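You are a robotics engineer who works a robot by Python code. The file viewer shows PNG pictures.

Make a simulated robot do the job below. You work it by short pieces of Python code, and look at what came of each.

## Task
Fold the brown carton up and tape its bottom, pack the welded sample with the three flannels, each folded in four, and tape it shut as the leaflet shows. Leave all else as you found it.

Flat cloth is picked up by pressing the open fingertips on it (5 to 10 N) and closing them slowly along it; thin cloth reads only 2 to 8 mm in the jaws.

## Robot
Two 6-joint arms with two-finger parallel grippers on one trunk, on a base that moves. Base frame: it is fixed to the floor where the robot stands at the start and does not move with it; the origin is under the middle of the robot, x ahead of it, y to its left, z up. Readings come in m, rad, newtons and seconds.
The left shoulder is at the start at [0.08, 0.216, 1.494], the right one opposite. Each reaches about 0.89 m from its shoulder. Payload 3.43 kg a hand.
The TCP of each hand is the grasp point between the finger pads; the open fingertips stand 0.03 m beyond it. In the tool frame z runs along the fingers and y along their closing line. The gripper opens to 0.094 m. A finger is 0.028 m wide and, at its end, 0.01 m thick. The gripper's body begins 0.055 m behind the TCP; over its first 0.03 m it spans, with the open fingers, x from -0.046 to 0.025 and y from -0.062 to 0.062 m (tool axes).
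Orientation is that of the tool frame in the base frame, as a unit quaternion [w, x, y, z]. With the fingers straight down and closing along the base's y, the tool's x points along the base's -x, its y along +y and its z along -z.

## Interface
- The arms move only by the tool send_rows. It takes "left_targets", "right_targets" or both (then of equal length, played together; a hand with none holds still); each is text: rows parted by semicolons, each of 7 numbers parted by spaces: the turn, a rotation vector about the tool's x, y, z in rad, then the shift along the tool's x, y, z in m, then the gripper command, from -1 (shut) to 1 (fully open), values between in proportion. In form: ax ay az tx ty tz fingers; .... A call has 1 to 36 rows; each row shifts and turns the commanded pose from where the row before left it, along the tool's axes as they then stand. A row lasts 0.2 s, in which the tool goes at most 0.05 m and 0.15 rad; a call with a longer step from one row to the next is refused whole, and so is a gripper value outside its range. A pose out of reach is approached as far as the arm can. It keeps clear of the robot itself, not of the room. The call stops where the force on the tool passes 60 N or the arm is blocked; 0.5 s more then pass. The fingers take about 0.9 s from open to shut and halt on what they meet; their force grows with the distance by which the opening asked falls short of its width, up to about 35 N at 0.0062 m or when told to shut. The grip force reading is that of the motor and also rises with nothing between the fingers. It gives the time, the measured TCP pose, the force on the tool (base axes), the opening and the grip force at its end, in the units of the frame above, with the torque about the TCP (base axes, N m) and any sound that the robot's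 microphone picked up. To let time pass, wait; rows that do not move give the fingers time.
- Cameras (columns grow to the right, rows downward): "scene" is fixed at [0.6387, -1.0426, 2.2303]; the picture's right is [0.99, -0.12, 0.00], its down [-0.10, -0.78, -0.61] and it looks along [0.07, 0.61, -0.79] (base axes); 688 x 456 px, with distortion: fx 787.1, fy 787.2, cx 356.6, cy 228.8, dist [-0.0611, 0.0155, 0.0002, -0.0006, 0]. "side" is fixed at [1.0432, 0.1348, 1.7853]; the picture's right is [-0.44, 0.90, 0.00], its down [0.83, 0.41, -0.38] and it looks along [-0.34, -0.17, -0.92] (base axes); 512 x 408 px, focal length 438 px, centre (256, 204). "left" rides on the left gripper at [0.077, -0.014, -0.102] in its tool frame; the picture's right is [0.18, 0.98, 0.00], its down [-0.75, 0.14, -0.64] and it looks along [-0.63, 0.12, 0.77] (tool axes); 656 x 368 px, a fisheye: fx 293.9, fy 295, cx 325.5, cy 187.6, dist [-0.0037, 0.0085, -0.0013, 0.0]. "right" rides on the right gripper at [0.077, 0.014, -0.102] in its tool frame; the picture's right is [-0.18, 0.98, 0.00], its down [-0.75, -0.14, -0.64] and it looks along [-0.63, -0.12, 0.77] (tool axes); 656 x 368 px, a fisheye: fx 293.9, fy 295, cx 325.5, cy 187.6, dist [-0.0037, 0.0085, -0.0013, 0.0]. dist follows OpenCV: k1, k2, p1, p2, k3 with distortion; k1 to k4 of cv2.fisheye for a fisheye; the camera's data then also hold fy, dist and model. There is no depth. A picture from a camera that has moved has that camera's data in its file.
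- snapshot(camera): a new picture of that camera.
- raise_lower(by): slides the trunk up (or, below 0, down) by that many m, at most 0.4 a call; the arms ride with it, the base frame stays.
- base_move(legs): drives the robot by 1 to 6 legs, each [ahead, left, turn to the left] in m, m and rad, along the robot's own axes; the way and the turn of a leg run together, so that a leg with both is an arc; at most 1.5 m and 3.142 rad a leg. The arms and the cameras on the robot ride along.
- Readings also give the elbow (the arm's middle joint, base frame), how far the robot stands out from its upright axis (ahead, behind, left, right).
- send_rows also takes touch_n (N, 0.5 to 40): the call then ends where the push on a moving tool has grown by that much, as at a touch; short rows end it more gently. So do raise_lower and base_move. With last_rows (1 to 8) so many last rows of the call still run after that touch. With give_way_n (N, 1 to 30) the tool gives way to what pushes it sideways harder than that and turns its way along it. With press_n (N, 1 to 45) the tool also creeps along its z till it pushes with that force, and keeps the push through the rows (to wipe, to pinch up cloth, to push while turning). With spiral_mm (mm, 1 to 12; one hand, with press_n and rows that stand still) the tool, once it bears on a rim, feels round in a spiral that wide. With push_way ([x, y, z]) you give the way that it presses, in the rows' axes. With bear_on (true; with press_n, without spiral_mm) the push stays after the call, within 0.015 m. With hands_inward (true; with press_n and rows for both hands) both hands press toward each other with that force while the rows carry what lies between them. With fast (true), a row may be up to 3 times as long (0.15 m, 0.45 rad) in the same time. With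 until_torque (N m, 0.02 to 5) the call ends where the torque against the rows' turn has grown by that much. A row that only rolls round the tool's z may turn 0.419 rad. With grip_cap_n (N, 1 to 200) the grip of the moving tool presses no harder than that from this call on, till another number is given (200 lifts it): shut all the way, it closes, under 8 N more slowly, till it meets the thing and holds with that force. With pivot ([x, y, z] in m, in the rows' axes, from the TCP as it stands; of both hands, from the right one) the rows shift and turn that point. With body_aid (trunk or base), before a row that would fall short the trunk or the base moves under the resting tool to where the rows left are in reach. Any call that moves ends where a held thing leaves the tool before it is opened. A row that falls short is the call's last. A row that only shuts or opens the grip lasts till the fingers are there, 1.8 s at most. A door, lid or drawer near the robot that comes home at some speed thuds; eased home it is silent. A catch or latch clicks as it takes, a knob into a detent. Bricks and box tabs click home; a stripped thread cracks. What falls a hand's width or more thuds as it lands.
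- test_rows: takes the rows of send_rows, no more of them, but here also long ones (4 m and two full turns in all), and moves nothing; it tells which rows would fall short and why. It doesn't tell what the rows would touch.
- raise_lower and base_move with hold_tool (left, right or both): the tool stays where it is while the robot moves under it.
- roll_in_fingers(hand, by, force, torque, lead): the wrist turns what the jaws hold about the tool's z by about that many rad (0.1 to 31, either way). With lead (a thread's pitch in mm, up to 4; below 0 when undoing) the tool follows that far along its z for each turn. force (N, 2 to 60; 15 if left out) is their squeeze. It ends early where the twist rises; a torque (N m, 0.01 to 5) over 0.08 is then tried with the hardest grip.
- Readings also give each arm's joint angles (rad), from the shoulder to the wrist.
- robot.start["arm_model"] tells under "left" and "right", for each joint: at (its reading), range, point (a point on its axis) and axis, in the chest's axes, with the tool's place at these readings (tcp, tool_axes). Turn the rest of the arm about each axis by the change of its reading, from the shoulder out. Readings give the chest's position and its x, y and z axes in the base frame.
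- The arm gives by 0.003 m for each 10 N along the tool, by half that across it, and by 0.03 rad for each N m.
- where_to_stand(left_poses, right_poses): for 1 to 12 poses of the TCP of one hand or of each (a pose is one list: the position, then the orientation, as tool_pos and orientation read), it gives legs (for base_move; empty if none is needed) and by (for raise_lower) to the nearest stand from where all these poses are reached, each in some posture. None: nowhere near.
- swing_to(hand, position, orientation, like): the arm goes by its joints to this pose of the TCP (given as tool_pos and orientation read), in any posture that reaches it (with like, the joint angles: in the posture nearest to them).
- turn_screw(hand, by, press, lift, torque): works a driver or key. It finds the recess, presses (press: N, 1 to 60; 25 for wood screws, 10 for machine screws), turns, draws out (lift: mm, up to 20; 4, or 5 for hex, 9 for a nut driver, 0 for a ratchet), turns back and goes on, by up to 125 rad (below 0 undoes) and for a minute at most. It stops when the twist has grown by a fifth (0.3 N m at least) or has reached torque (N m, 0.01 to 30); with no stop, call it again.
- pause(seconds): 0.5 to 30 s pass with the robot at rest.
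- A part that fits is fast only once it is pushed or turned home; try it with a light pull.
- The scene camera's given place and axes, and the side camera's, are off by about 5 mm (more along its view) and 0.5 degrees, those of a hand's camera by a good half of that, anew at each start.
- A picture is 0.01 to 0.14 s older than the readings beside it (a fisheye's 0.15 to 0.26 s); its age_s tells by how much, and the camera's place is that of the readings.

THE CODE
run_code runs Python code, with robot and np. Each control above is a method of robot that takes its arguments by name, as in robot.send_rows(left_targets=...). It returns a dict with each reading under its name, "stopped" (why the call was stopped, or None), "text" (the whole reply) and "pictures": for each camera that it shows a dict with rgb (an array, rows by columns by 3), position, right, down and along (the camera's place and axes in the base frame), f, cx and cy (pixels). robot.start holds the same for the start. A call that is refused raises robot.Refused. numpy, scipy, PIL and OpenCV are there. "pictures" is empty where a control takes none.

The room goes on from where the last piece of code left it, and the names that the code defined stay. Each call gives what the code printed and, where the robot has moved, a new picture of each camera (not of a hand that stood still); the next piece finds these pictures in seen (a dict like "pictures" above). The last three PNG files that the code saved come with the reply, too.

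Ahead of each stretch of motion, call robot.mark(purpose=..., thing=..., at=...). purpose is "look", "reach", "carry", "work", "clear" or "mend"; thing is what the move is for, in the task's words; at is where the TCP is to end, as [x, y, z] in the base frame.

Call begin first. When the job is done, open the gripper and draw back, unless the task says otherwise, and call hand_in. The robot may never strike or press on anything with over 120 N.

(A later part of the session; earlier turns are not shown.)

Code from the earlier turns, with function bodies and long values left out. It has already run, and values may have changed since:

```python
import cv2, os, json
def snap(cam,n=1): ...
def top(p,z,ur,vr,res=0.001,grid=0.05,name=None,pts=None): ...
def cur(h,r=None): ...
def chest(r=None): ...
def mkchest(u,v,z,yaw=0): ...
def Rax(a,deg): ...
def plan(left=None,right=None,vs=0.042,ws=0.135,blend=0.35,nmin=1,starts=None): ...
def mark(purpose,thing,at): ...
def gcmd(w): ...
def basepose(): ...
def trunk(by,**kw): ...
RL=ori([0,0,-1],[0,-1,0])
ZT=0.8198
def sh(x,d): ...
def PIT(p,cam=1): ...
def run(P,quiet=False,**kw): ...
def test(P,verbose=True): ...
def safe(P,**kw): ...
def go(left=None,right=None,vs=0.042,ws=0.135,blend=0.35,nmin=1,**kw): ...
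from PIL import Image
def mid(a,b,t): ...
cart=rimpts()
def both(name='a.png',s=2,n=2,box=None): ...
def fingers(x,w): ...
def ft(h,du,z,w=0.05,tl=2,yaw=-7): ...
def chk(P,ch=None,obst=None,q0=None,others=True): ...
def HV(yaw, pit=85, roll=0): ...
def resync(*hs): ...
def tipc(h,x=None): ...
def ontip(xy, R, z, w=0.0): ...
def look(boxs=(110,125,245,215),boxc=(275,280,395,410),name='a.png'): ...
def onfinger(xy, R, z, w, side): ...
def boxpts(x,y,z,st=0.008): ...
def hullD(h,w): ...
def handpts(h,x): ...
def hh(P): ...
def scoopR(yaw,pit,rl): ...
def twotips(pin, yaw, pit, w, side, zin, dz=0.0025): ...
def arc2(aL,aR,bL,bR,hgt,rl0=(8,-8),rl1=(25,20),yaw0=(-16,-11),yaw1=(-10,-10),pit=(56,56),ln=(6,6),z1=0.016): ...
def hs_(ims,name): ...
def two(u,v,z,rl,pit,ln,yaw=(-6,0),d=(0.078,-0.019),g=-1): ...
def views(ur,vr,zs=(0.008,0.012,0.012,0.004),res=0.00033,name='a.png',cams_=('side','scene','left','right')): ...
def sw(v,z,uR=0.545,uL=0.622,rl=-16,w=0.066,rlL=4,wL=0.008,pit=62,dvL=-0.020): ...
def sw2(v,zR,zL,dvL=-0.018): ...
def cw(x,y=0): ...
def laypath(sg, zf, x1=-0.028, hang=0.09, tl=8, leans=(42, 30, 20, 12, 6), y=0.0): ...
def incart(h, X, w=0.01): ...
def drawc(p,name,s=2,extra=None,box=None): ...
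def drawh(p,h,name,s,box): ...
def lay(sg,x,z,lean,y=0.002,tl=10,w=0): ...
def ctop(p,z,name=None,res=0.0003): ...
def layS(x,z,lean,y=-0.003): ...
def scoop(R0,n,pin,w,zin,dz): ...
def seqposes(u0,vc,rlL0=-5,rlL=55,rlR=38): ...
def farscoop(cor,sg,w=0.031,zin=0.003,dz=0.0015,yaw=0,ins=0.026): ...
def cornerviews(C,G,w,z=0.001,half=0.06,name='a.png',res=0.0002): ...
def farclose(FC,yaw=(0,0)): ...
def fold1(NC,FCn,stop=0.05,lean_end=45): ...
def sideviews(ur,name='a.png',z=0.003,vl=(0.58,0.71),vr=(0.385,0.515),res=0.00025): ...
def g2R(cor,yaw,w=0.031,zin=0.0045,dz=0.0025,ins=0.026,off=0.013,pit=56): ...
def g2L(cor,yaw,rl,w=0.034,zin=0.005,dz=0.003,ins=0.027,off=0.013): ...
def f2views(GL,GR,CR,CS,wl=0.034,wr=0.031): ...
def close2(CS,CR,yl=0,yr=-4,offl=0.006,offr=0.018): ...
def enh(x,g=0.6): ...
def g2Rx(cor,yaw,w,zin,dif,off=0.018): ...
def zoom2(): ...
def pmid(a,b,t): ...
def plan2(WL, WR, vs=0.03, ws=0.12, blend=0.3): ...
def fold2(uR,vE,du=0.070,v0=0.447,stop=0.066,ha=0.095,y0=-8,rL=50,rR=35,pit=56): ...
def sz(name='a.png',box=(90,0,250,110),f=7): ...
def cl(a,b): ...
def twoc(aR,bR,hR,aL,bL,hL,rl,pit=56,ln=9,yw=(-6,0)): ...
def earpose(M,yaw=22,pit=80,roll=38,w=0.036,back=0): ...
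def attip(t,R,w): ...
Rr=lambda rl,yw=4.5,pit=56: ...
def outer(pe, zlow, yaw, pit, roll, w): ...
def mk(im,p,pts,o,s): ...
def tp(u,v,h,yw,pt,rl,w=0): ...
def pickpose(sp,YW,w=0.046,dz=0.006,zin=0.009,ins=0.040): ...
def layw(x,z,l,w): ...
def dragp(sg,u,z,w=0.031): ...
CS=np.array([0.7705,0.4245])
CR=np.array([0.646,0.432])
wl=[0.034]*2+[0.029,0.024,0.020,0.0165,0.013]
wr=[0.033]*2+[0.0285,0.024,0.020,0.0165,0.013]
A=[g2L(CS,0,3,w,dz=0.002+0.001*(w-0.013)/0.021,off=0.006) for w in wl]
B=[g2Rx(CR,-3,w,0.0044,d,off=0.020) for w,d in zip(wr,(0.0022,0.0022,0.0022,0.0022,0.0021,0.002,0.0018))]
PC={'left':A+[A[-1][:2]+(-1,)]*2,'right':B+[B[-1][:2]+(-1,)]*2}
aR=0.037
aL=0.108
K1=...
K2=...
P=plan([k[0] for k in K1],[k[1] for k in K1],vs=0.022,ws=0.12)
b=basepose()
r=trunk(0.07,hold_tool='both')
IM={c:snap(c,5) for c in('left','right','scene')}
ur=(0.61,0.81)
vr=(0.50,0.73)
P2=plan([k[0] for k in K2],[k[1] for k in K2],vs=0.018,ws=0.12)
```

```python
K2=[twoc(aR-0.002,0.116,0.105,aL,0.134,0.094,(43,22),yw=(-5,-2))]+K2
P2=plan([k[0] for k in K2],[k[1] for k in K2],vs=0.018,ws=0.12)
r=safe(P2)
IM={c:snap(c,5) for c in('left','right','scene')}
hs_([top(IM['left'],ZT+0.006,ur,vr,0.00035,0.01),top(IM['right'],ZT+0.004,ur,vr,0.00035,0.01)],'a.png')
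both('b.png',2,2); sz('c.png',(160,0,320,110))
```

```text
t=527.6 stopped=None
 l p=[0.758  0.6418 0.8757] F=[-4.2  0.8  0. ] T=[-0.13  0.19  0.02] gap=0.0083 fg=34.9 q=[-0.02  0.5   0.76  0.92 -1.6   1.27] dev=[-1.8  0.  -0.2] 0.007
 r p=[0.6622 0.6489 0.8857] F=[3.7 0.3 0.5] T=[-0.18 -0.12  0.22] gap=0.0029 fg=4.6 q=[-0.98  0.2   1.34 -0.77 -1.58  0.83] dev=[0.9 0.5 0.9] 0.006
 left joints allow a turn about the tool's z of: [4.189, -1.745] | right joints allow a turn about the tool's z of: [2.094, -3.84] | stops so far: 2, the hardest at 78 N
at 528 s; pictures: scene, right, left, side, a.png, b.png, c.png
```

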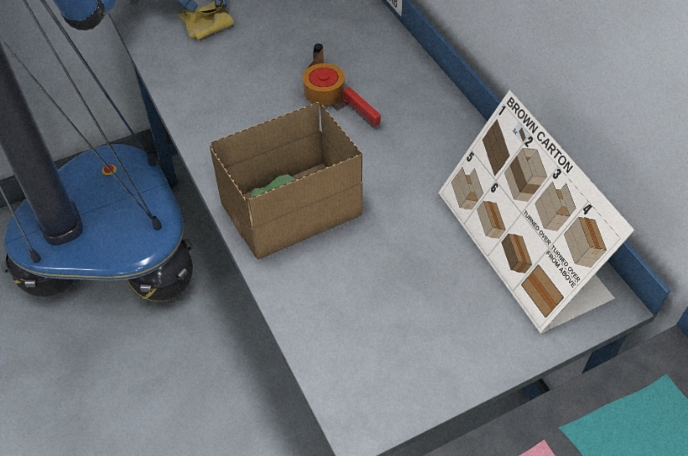

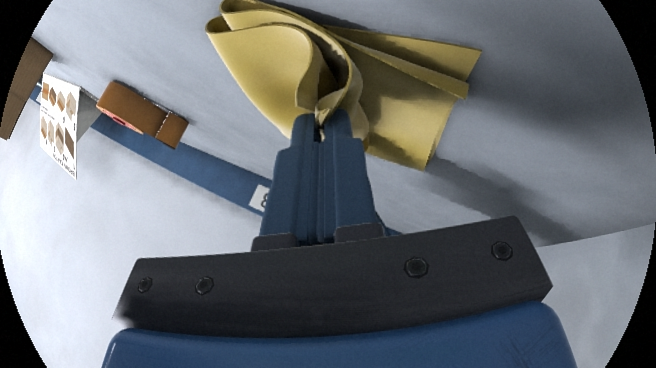

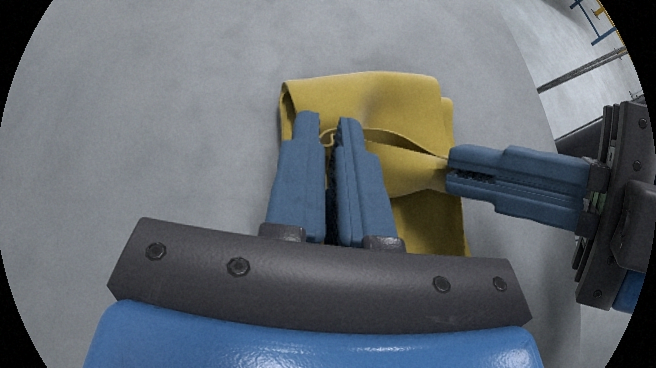

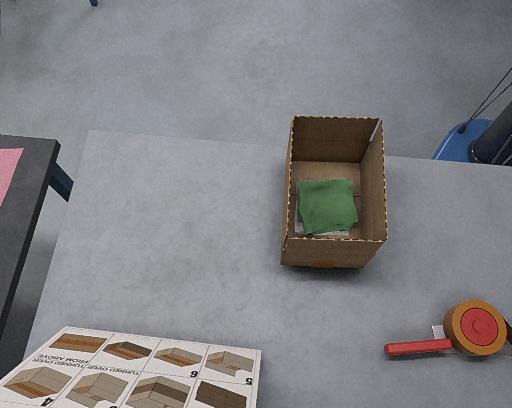

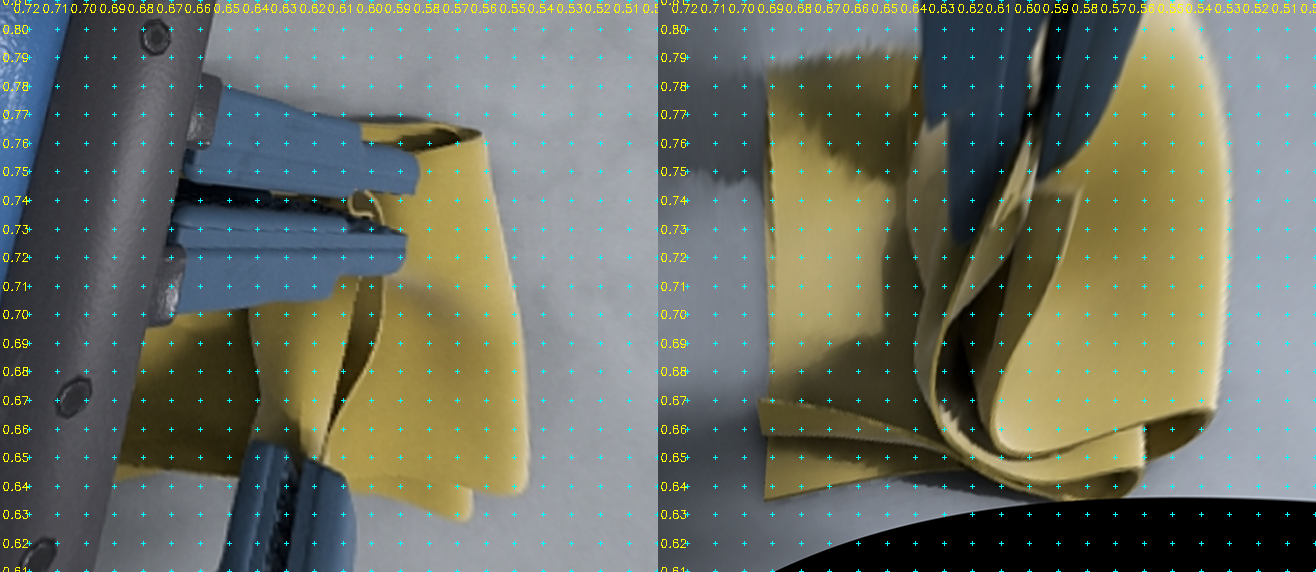

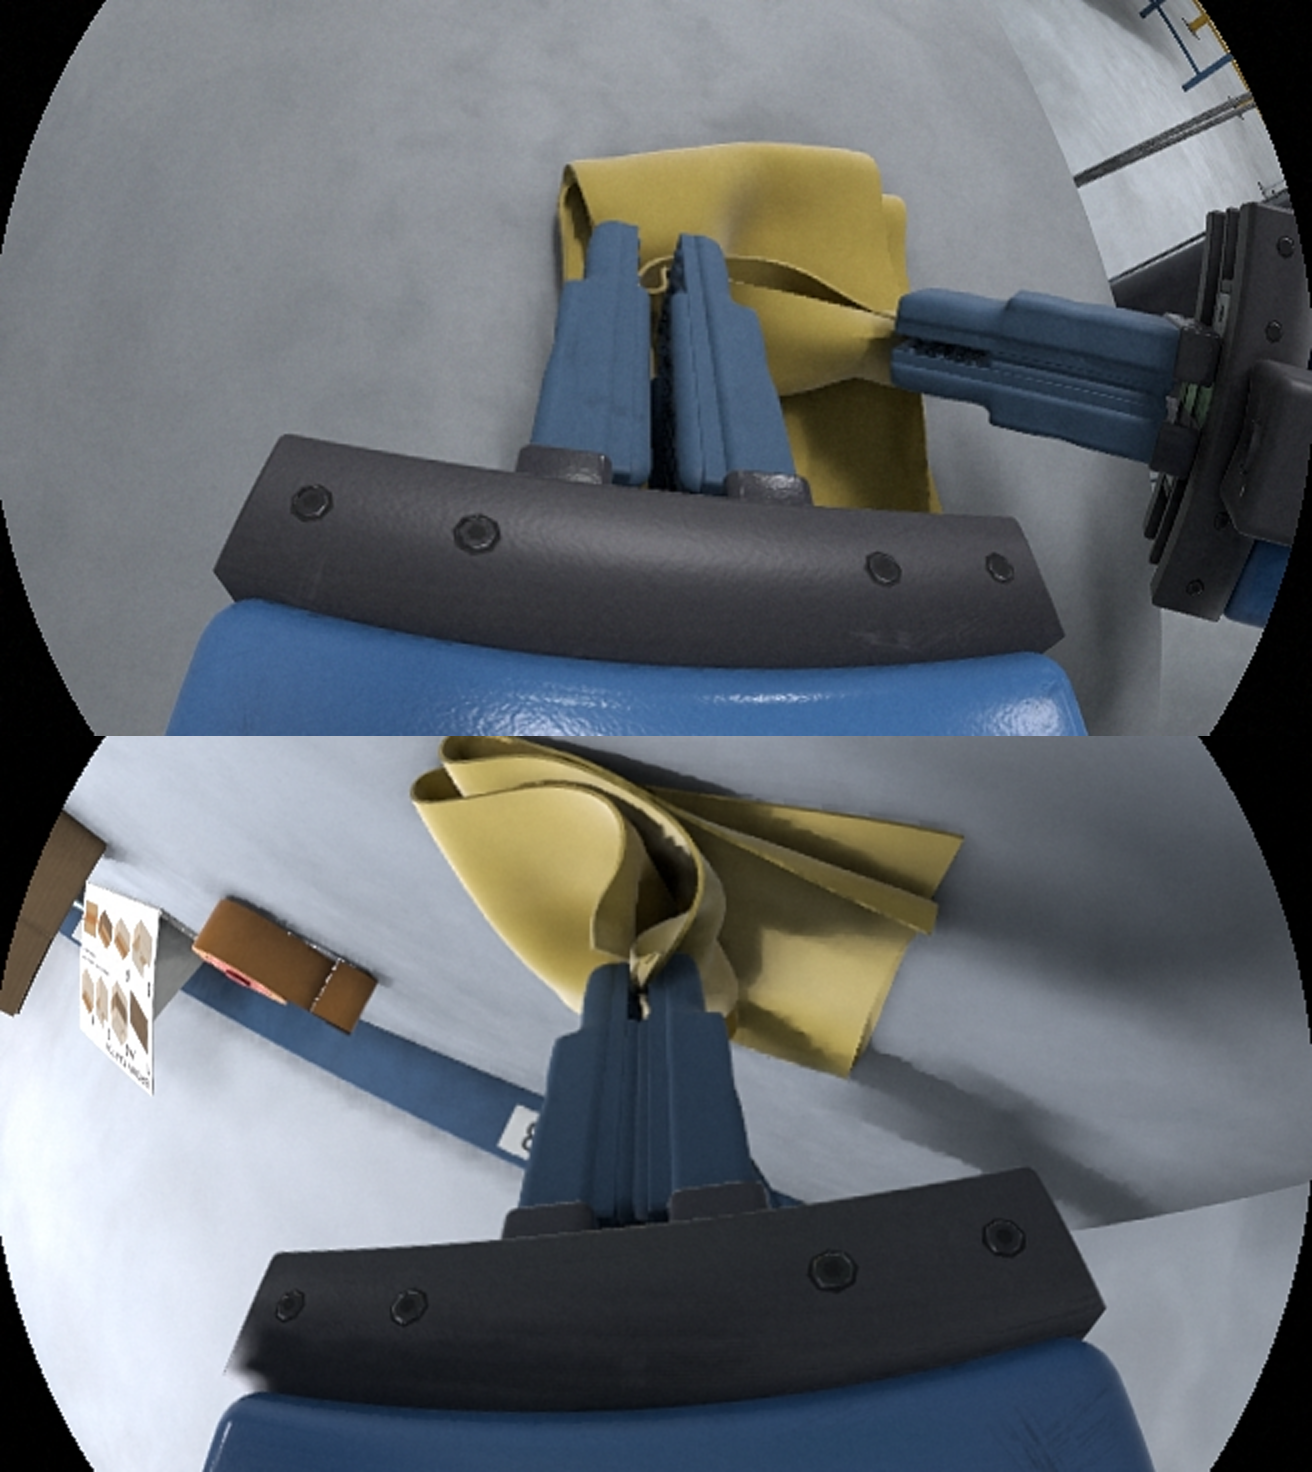

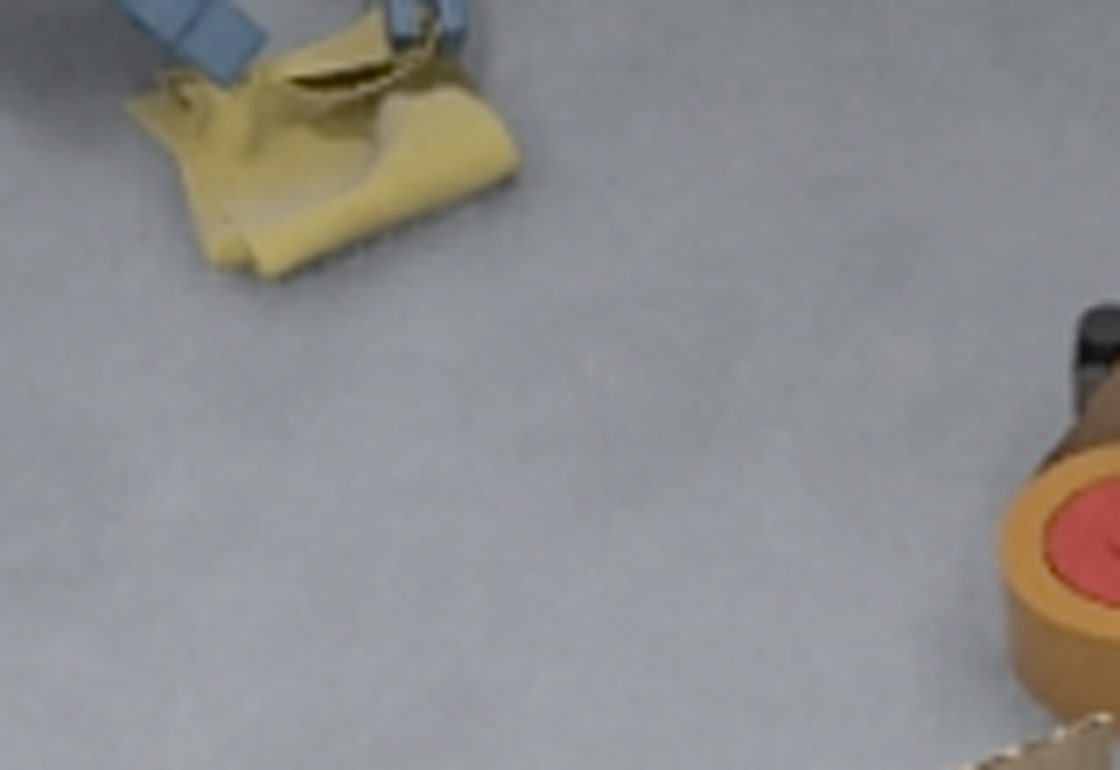

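```python
ok=False
for rR in(32,28,24,20):
    E=twoc(aR-0.003,0.036,0.019,aL-0.002,0.058,0.019,(58,rR),yw=(-4,0))
    P=plan([E[0]],[E[1]],vs=0.010,ws=0.12)
    t0=tipc('right',E[1]); Rq=lambda rl:Rax('u',-rl)@PIT(56)
    RA=HV(6,87,33); An=ontip((0.746,0.578),RA,ZT+0.0075,0)
    W0=[(E[1][0]+[0,0.001,0.001],E[1][1],gcmd(0.018))]*3
    W2=[attip(t0+[-0.006,0.018,0.014],Rq(rR-10),0.018),attip(t0+[-0.006,0.016,0.040],Rq(rR-16),0.018),attip([0.70,0.595,ZT+0.07],mid(Rq(rR-16),RA,0.55),0.012),sh(An,(0,-0.016,0.034))[:2]+(gcmd(0.006),)]
    Pr=W0+plan(None,W2,vs=0.028,starts={'right':W0[-1]})['right']
    PP={'left':P['left']+[E[0]]*len(Pr),'right':P['right']+Pr}
    if test(PP,False): ok=True; break
print(rR,ok,hh(PP).min(),hh({'left':[E[0]],'right':[An]}))
if ok:
    r=run(PP)
    IM={c:snap(c,5) for c in('left','right','scene')}
    hs_([top(IM['left'],ZT+0.008,ur,vr,0.00035,0.01),top(IM['right'],ZT+0.008,ur,vr,0.00035,0.01)],'a.png')
    both('b.png',2,2)
```

```text
TEST: right hand would fall short: row 3, 4 (row 3: the arm would meet the robot's body; short by 0.007 m and 0.017 rad; another posture of the arm reaches the last pose; with body_aid the robot looks for a place from which the rows are in reach)
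28 True 0.033 [0.04]
t=531.6 stopped=None
 l p=[0.7578 0.6545 0.8678] F=[-0.   0.2 -0.2] T=[-0.17  0.16  0.24] gap=0.0082 fg=34.0 q=[ 0.02  0.52  0.65  0.96 -1.58  1.19] dev=[ 0.3 -0.3  0.9] 0.006
 r p=[0.7458 0.5468 0.8929] F=[-1.6  1.1  0.9] T=[-0.21 -0.11 -0.09] gap=0.0070 fg=0.0 q=[-0.12  0.24  1.39  0.58 -1.55  0.04] dev=[-0.4  1.2  0.8] 0.004
 left joints allow a turn about the tool's z of: [4.189, -1.745] | right joints allow a turn about the tool's z of: [2.967, -2.967] | stops so far: 2, the hardest at 78 N
at 532 s; pictures: scene, right, left, side, a.png, b.png
```

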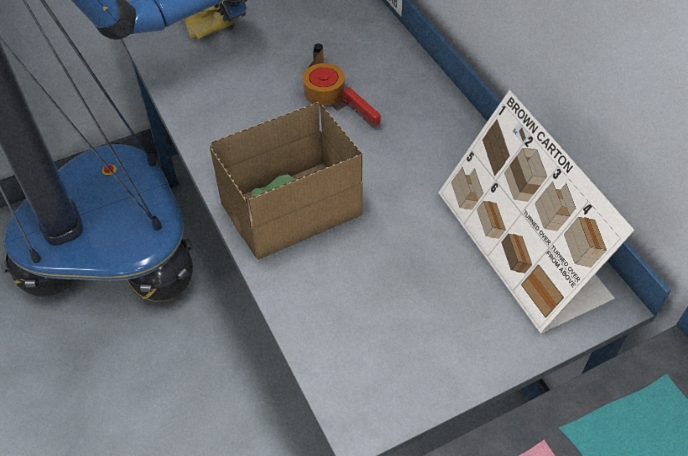

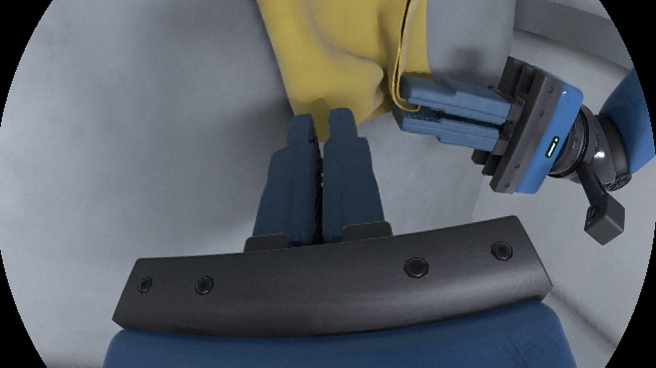

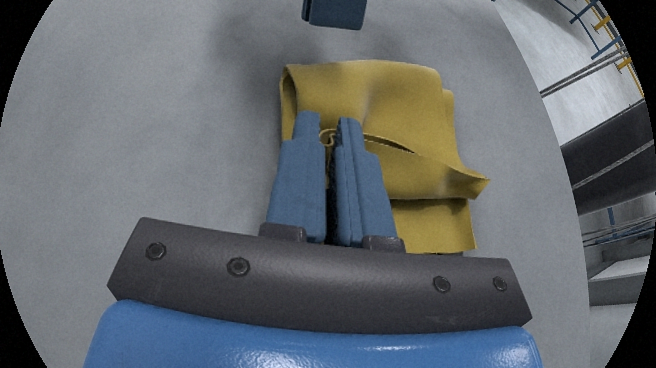

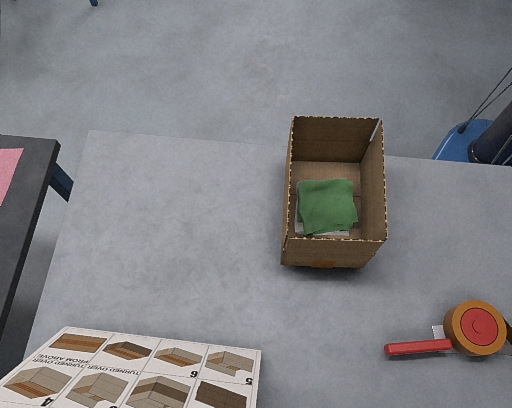

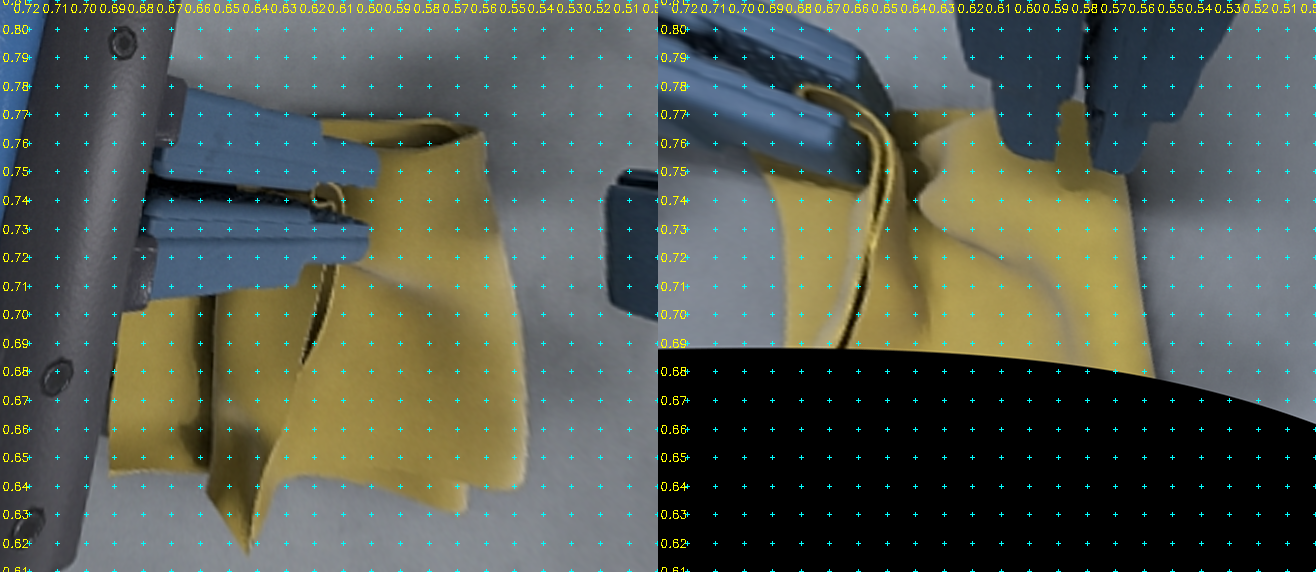

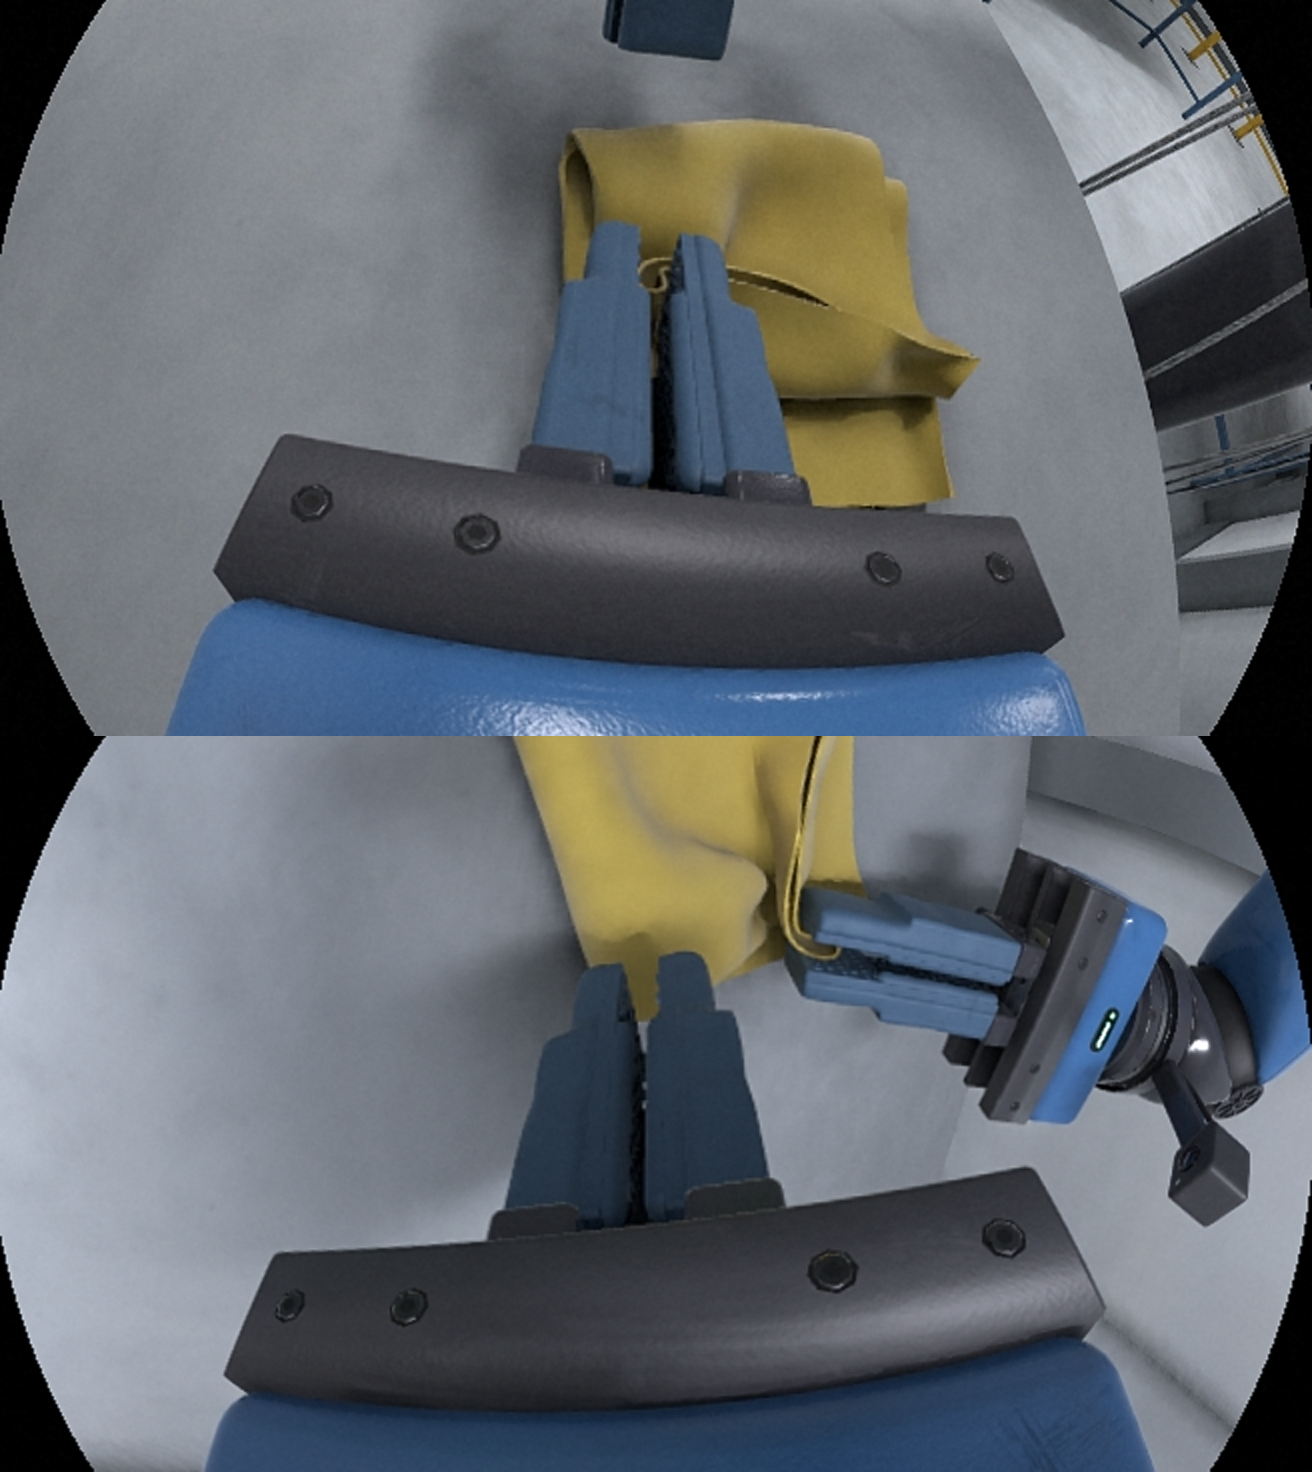

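```python
An=ontip((0.747,0.584),RA,ZT+0.0075,0)
mark('work','yellow flannel',An[0])
r=go(None,[sh(An,(0,-0.004,0.012)),An],vs=0.016,quiet=True)
r=run({'right':[An]*5},press_n=6,bear_on=True)
t0=tipc('left'); R2=Rax('z',3)@cur('left')[1]
W=[ontip((t0[0],t0[1]+0.030),R2,ZT+0.015)]
P=plan(W,None,vs=0.007); chk(P,chest(),cart)
r=safe(P); print(r['right_wrist_force'])
IM={c:snap(c,5) for c in('left','right','scene')}
hs_([top(IM['left'],ZT+0.008,ur,vr,0.00035,0.01),top(IM['right'],ZT+0.008,ur,vr,0.00035,0.01)],'a.png')
both('b.png',2,2)
```

```text
t=534.4 stopped=None
 r p=[0.7466 0.571  0.8549] F=[-0.6  0.3  2.6] T=[-0.21  0.07 -0.16] gap=0.0000 fg=27.6 q=[-0.18  0.26  1.23  0.58 -1.42  0.02]
 right joints allow a turn about the tool's z of: [2.967, -2.967] | stops so far: 2, the hardest at 78 N
left mar [1.78 1.64 0.61 1.9  0.41 1.81]  min|q6| 1.58 maxdq 0.01 Dmax 0.669 end [ 0.09  0.49  0.68  0.95 -1.6   1.19] | carton 0.643@0 mast 0.087 lowest 0.0153
arms 0.031@0 of 7 (end 0.055)
t=536.1 stopped=None
 l p=[0.7566 0.6845 0.8636] F=[-0.1  0.6  0.6] T=[-0.02  0.22  0.36] gap=0.0082 fg=34.2 q=[ 0.09  0.49  0.69  0.96 -1.6   1.19] dev=[ 0.  -0.2  0.6] 0.002
 left joints allow a turn about the tool's z of: [4.189, -1.745] | stops so far: 2, the hardest at 78 N
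[-0.2, -1.6, 5.7]
at 536 s; pictures: scene, right, left, side, a.png, b.png
```

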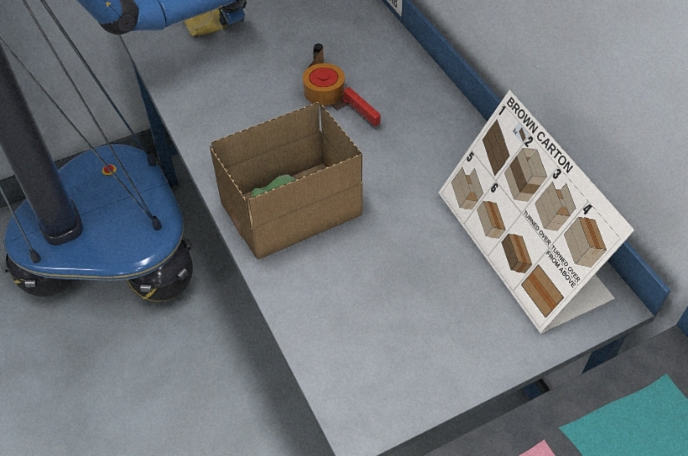

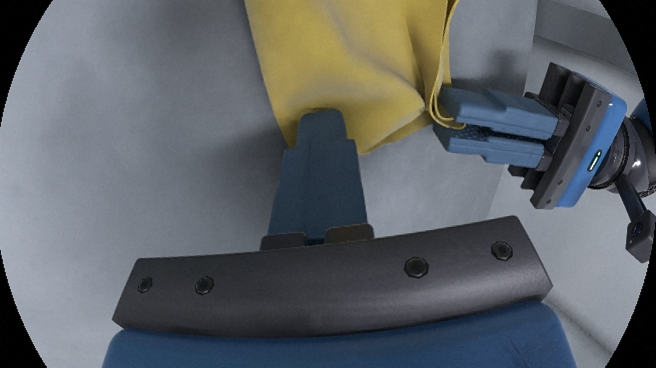

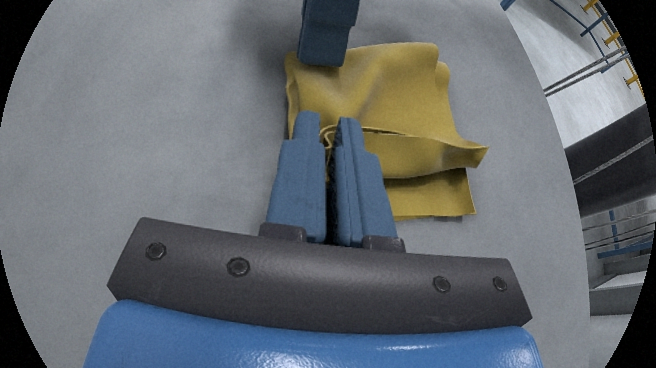

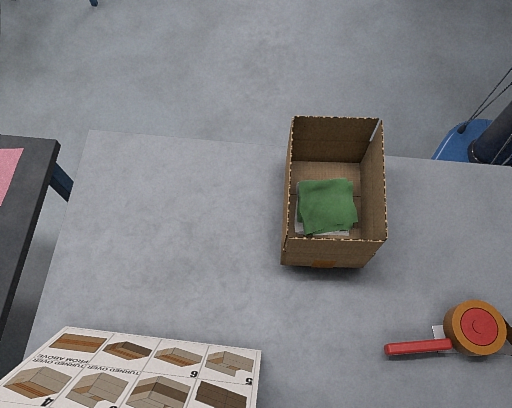

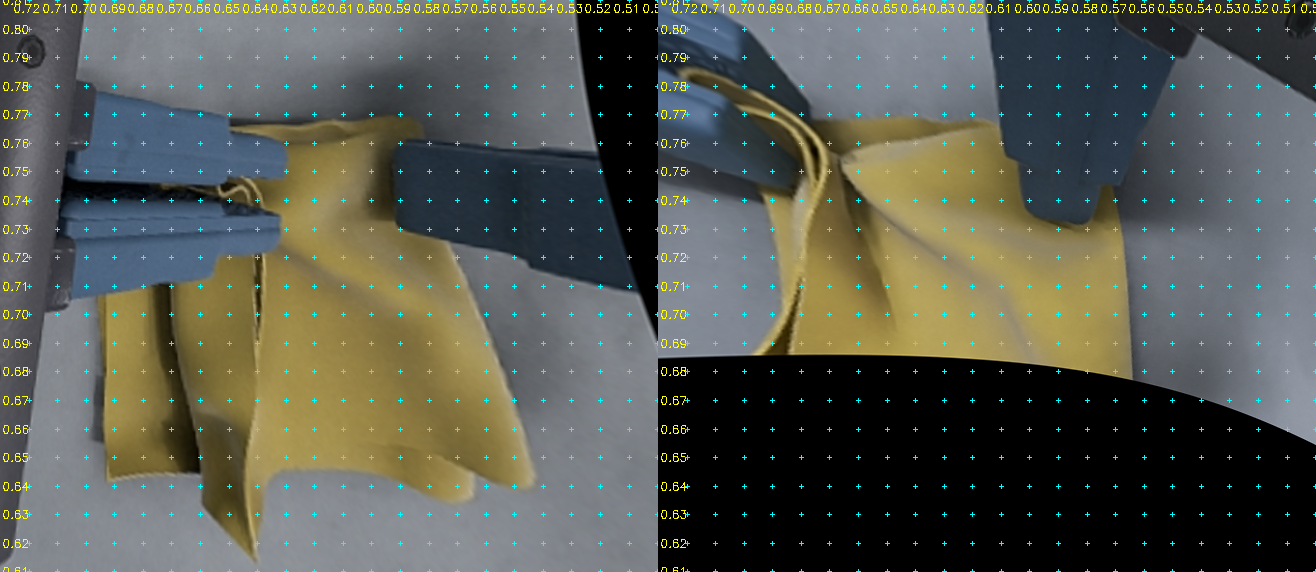

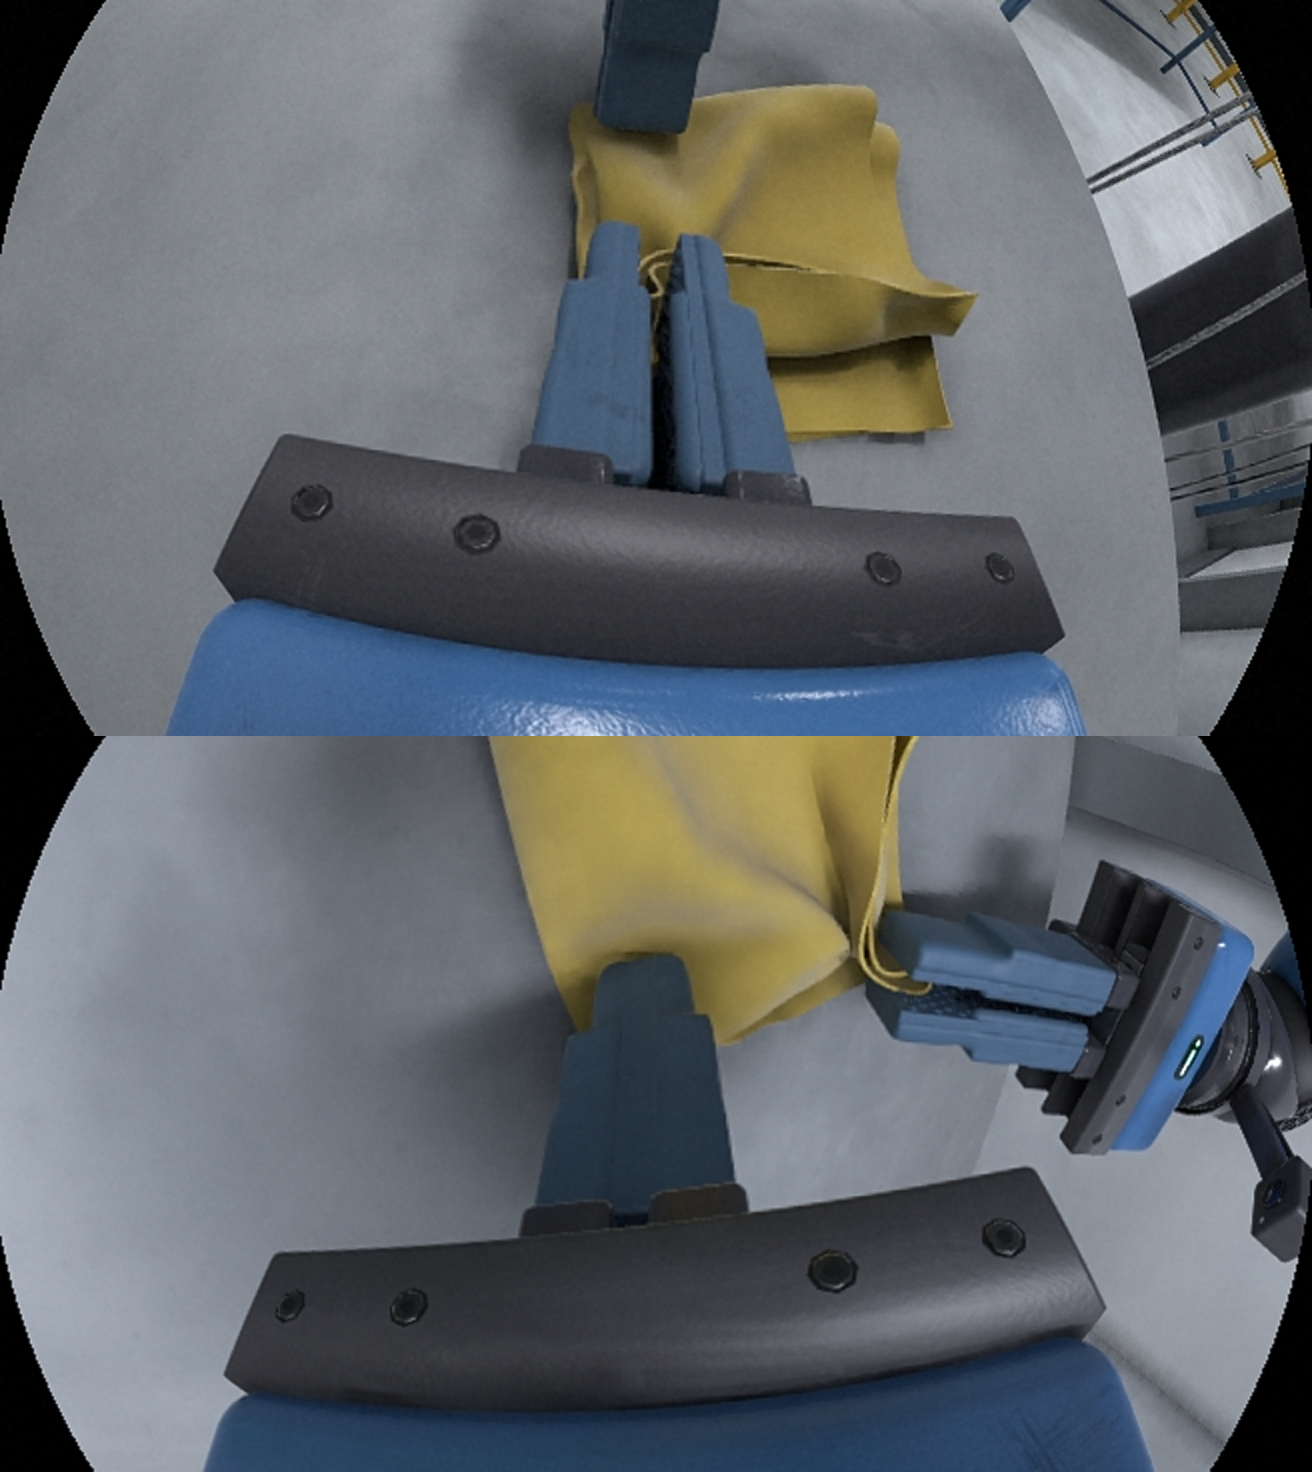

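```python
c0=W[-1]
W0=[sh(c0,(0,0.005,0)),sh(c0,(0,0.010,0))]+[(c0[0]+[0,0.011,0],c0[1],gcmd(0.022))]*3
W2=[(c0[0]+[0,0.034,0.006],c0[1],gcmd(0.022)),(c0[0]+[0,0.052,0.028],mid(c0[1],Rax('z',4)@Rax('u',-42)@RL,0.6),gcmd(0.022))]
P={'left':W0+plan(W2,None,vs=0.016,starts={'left':W0[-1]})['left']}
mark('clear','yellow flannel',P['left'][-1][0])
r=safe(P)
IM={c:snap(c,5) for c in('left','right','scene')}
vr=(0.52,0.75)
hs_([top(IM['left'],ZT+0.008,ur,vr,0.00035,0.01),top(IM['right'],ZT+0.008,ur,vr,0.00035,0.01)],'a.png')
both('b.png',2,2)
```

```text
t=539.0 stopped=None
 l p=[0.7564 0.7364 0.8917] F=[0.6 1.5 1. ] T=[0.04 0.16 0.05] gap=0.0221 fg=0.1 q=[ 0.17  0.31  1.16  0.82 -1.67  1.41] dev=[-0.2 -0.2  0.7] 0.006
 left joints allow a turn about the tool's z of: [4.363, -1.571] | stops so far: 2, the hardest at 78 N
at 539 s; pictures: scene, left, side, a.png, b.png
```

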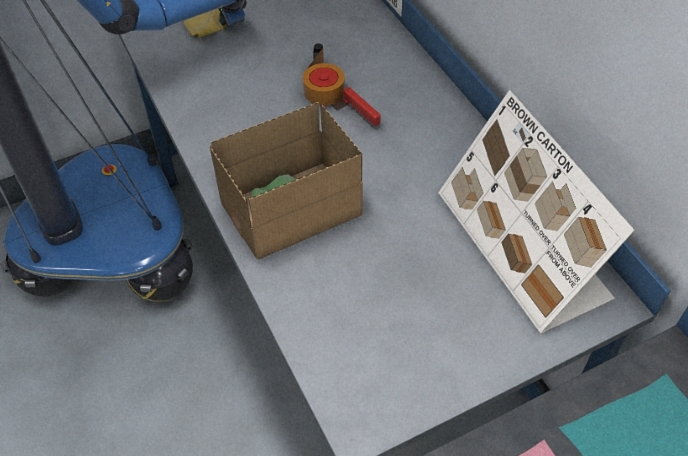

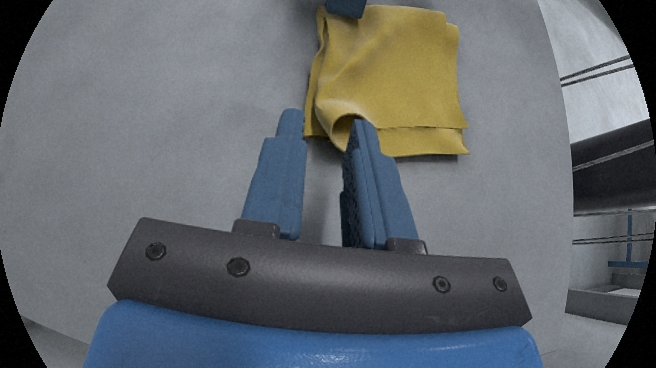

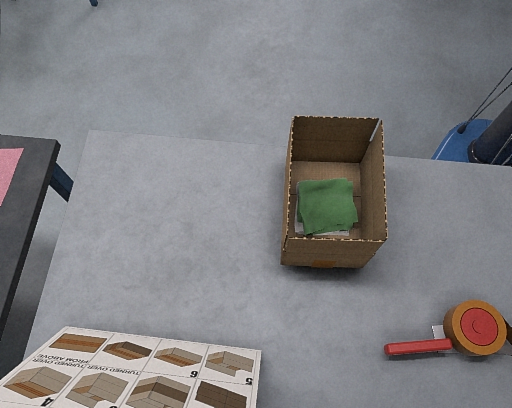

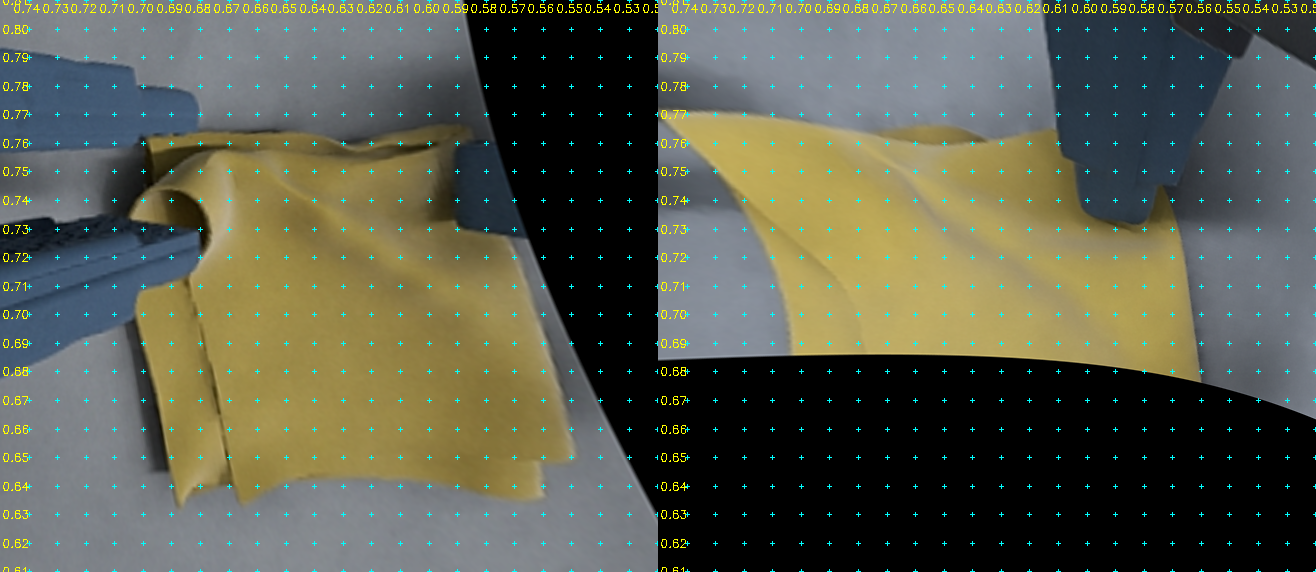

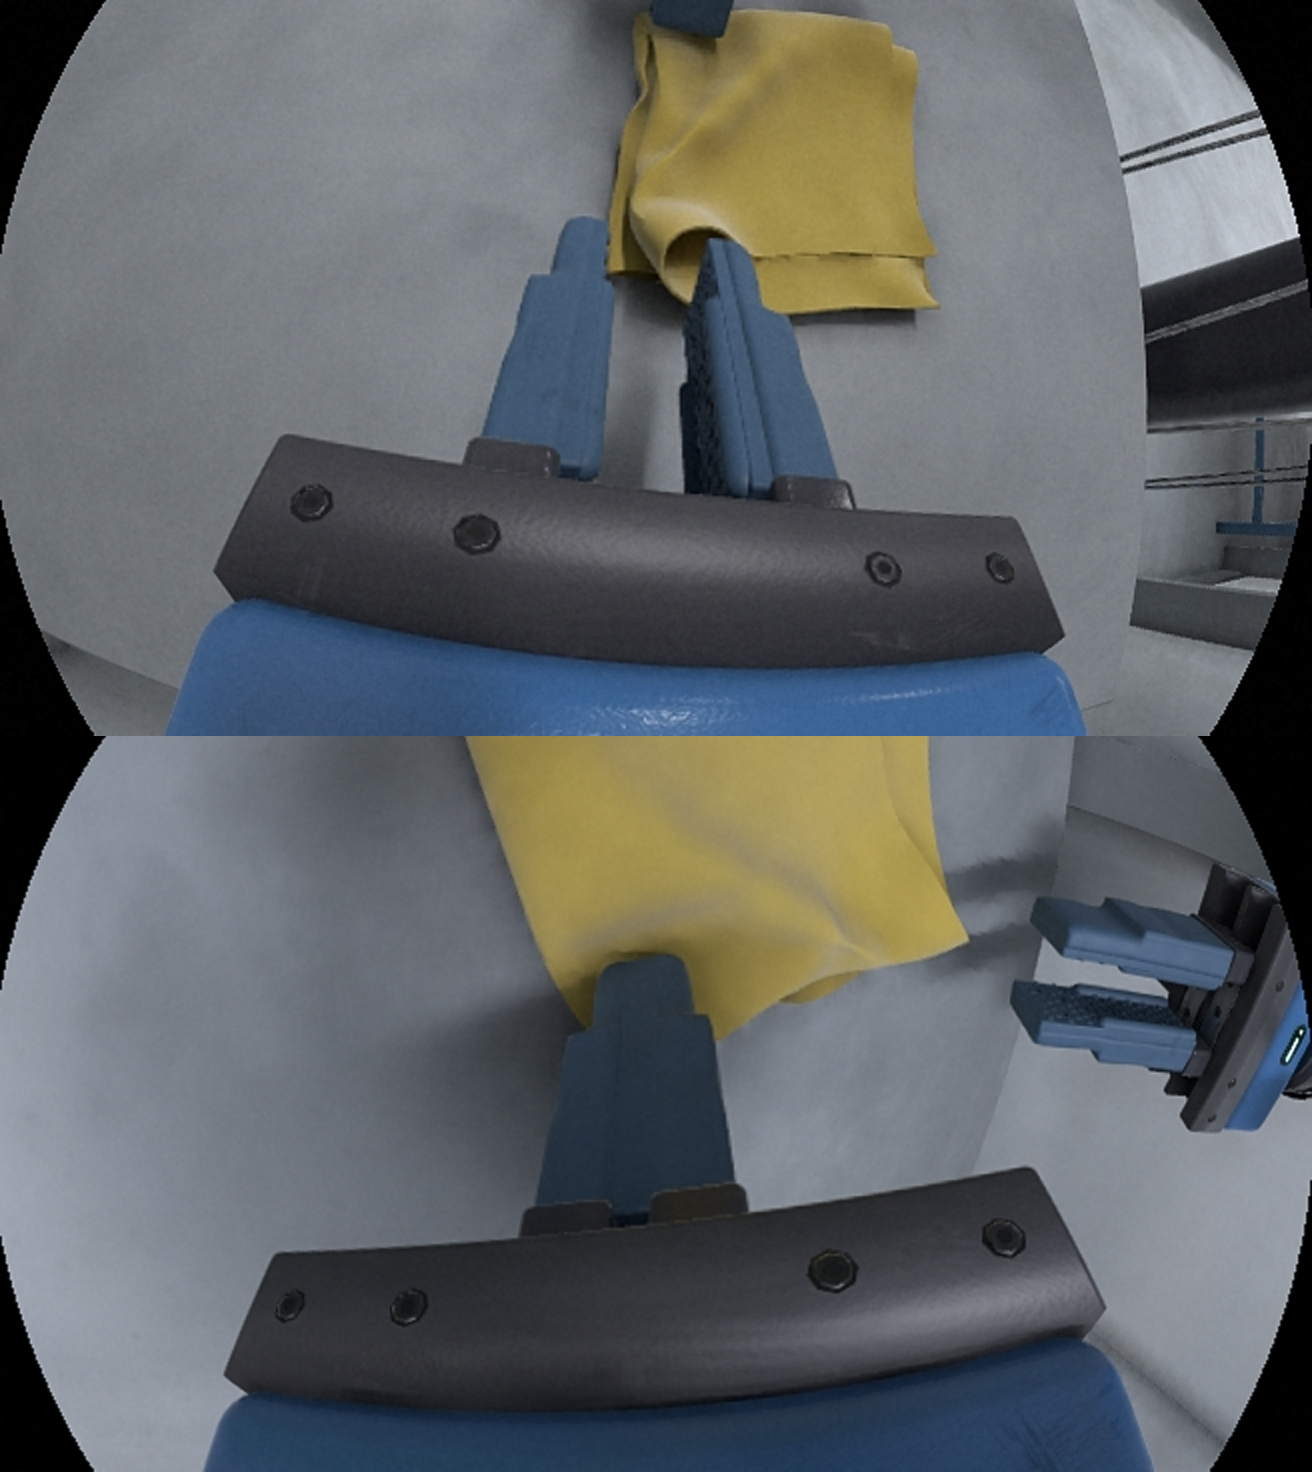

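```python
import inspect
ps=snap('scene',4); pl=snap('left',3); pr=snap('right',3)
a=top(ps,ZT+0.01,(0.58,0.84),(0.50,0.76),0.0005,0.02)
b=top(pl,ZT+0.01,(0.58,0.84),(0.50,0.76),0.0005,0.02)
c=top(pr,ZT+0.01,(0.58,0.84),(0.50,0.76),0.0005,0.02)
Image.fromarray(np.hstack([a,b,c])).save('y0.png')
Image.fromarray(np.vstack([cv2.resize(pl['rgb'],None,fx=1.5,fy=1.5),cv2.resize(pr['rgb'],None,fx=1.5,fy=1.5)])).save('y1.png')
Image.fromarray(cv2.resize(ps['rgb'],None,fx=2,fy=2,interpolation=cv2.INTER_CUBIC)).save('y2.png')
print(cur('left'),cur('right'),basepose(),chest())
```

```text
(array([0.7564, 0.7364, 0.8917]), array([[ 0.0227, -0.9992, -0.0337],
       [-0.6677,  0.0099, -0.7444],
       [ 0.7441,  0.0394, -0.6669]])) (array([0.7471, 0.5743, 0.8534]), array([[-0.9961, -0.0877, -0.0034],
       [-0.0751,  0.8309,  0.5513],
       [-0.0456,  0.5494, -0.8343]])) (array([0.2313, 0.593 ]), np.float64(-0.0034880703729179285)) (array([0.2299, 0.5957, 1.4277]), array([[ 1.    , -0.001 , -0.0004],
       [ 0.001 ,  1.    ,  0.    ],
       [ 0.0004,  0.    ,  1.    ]]))
at 539 s; pictures: y0.png, y1.png, y2.png
```

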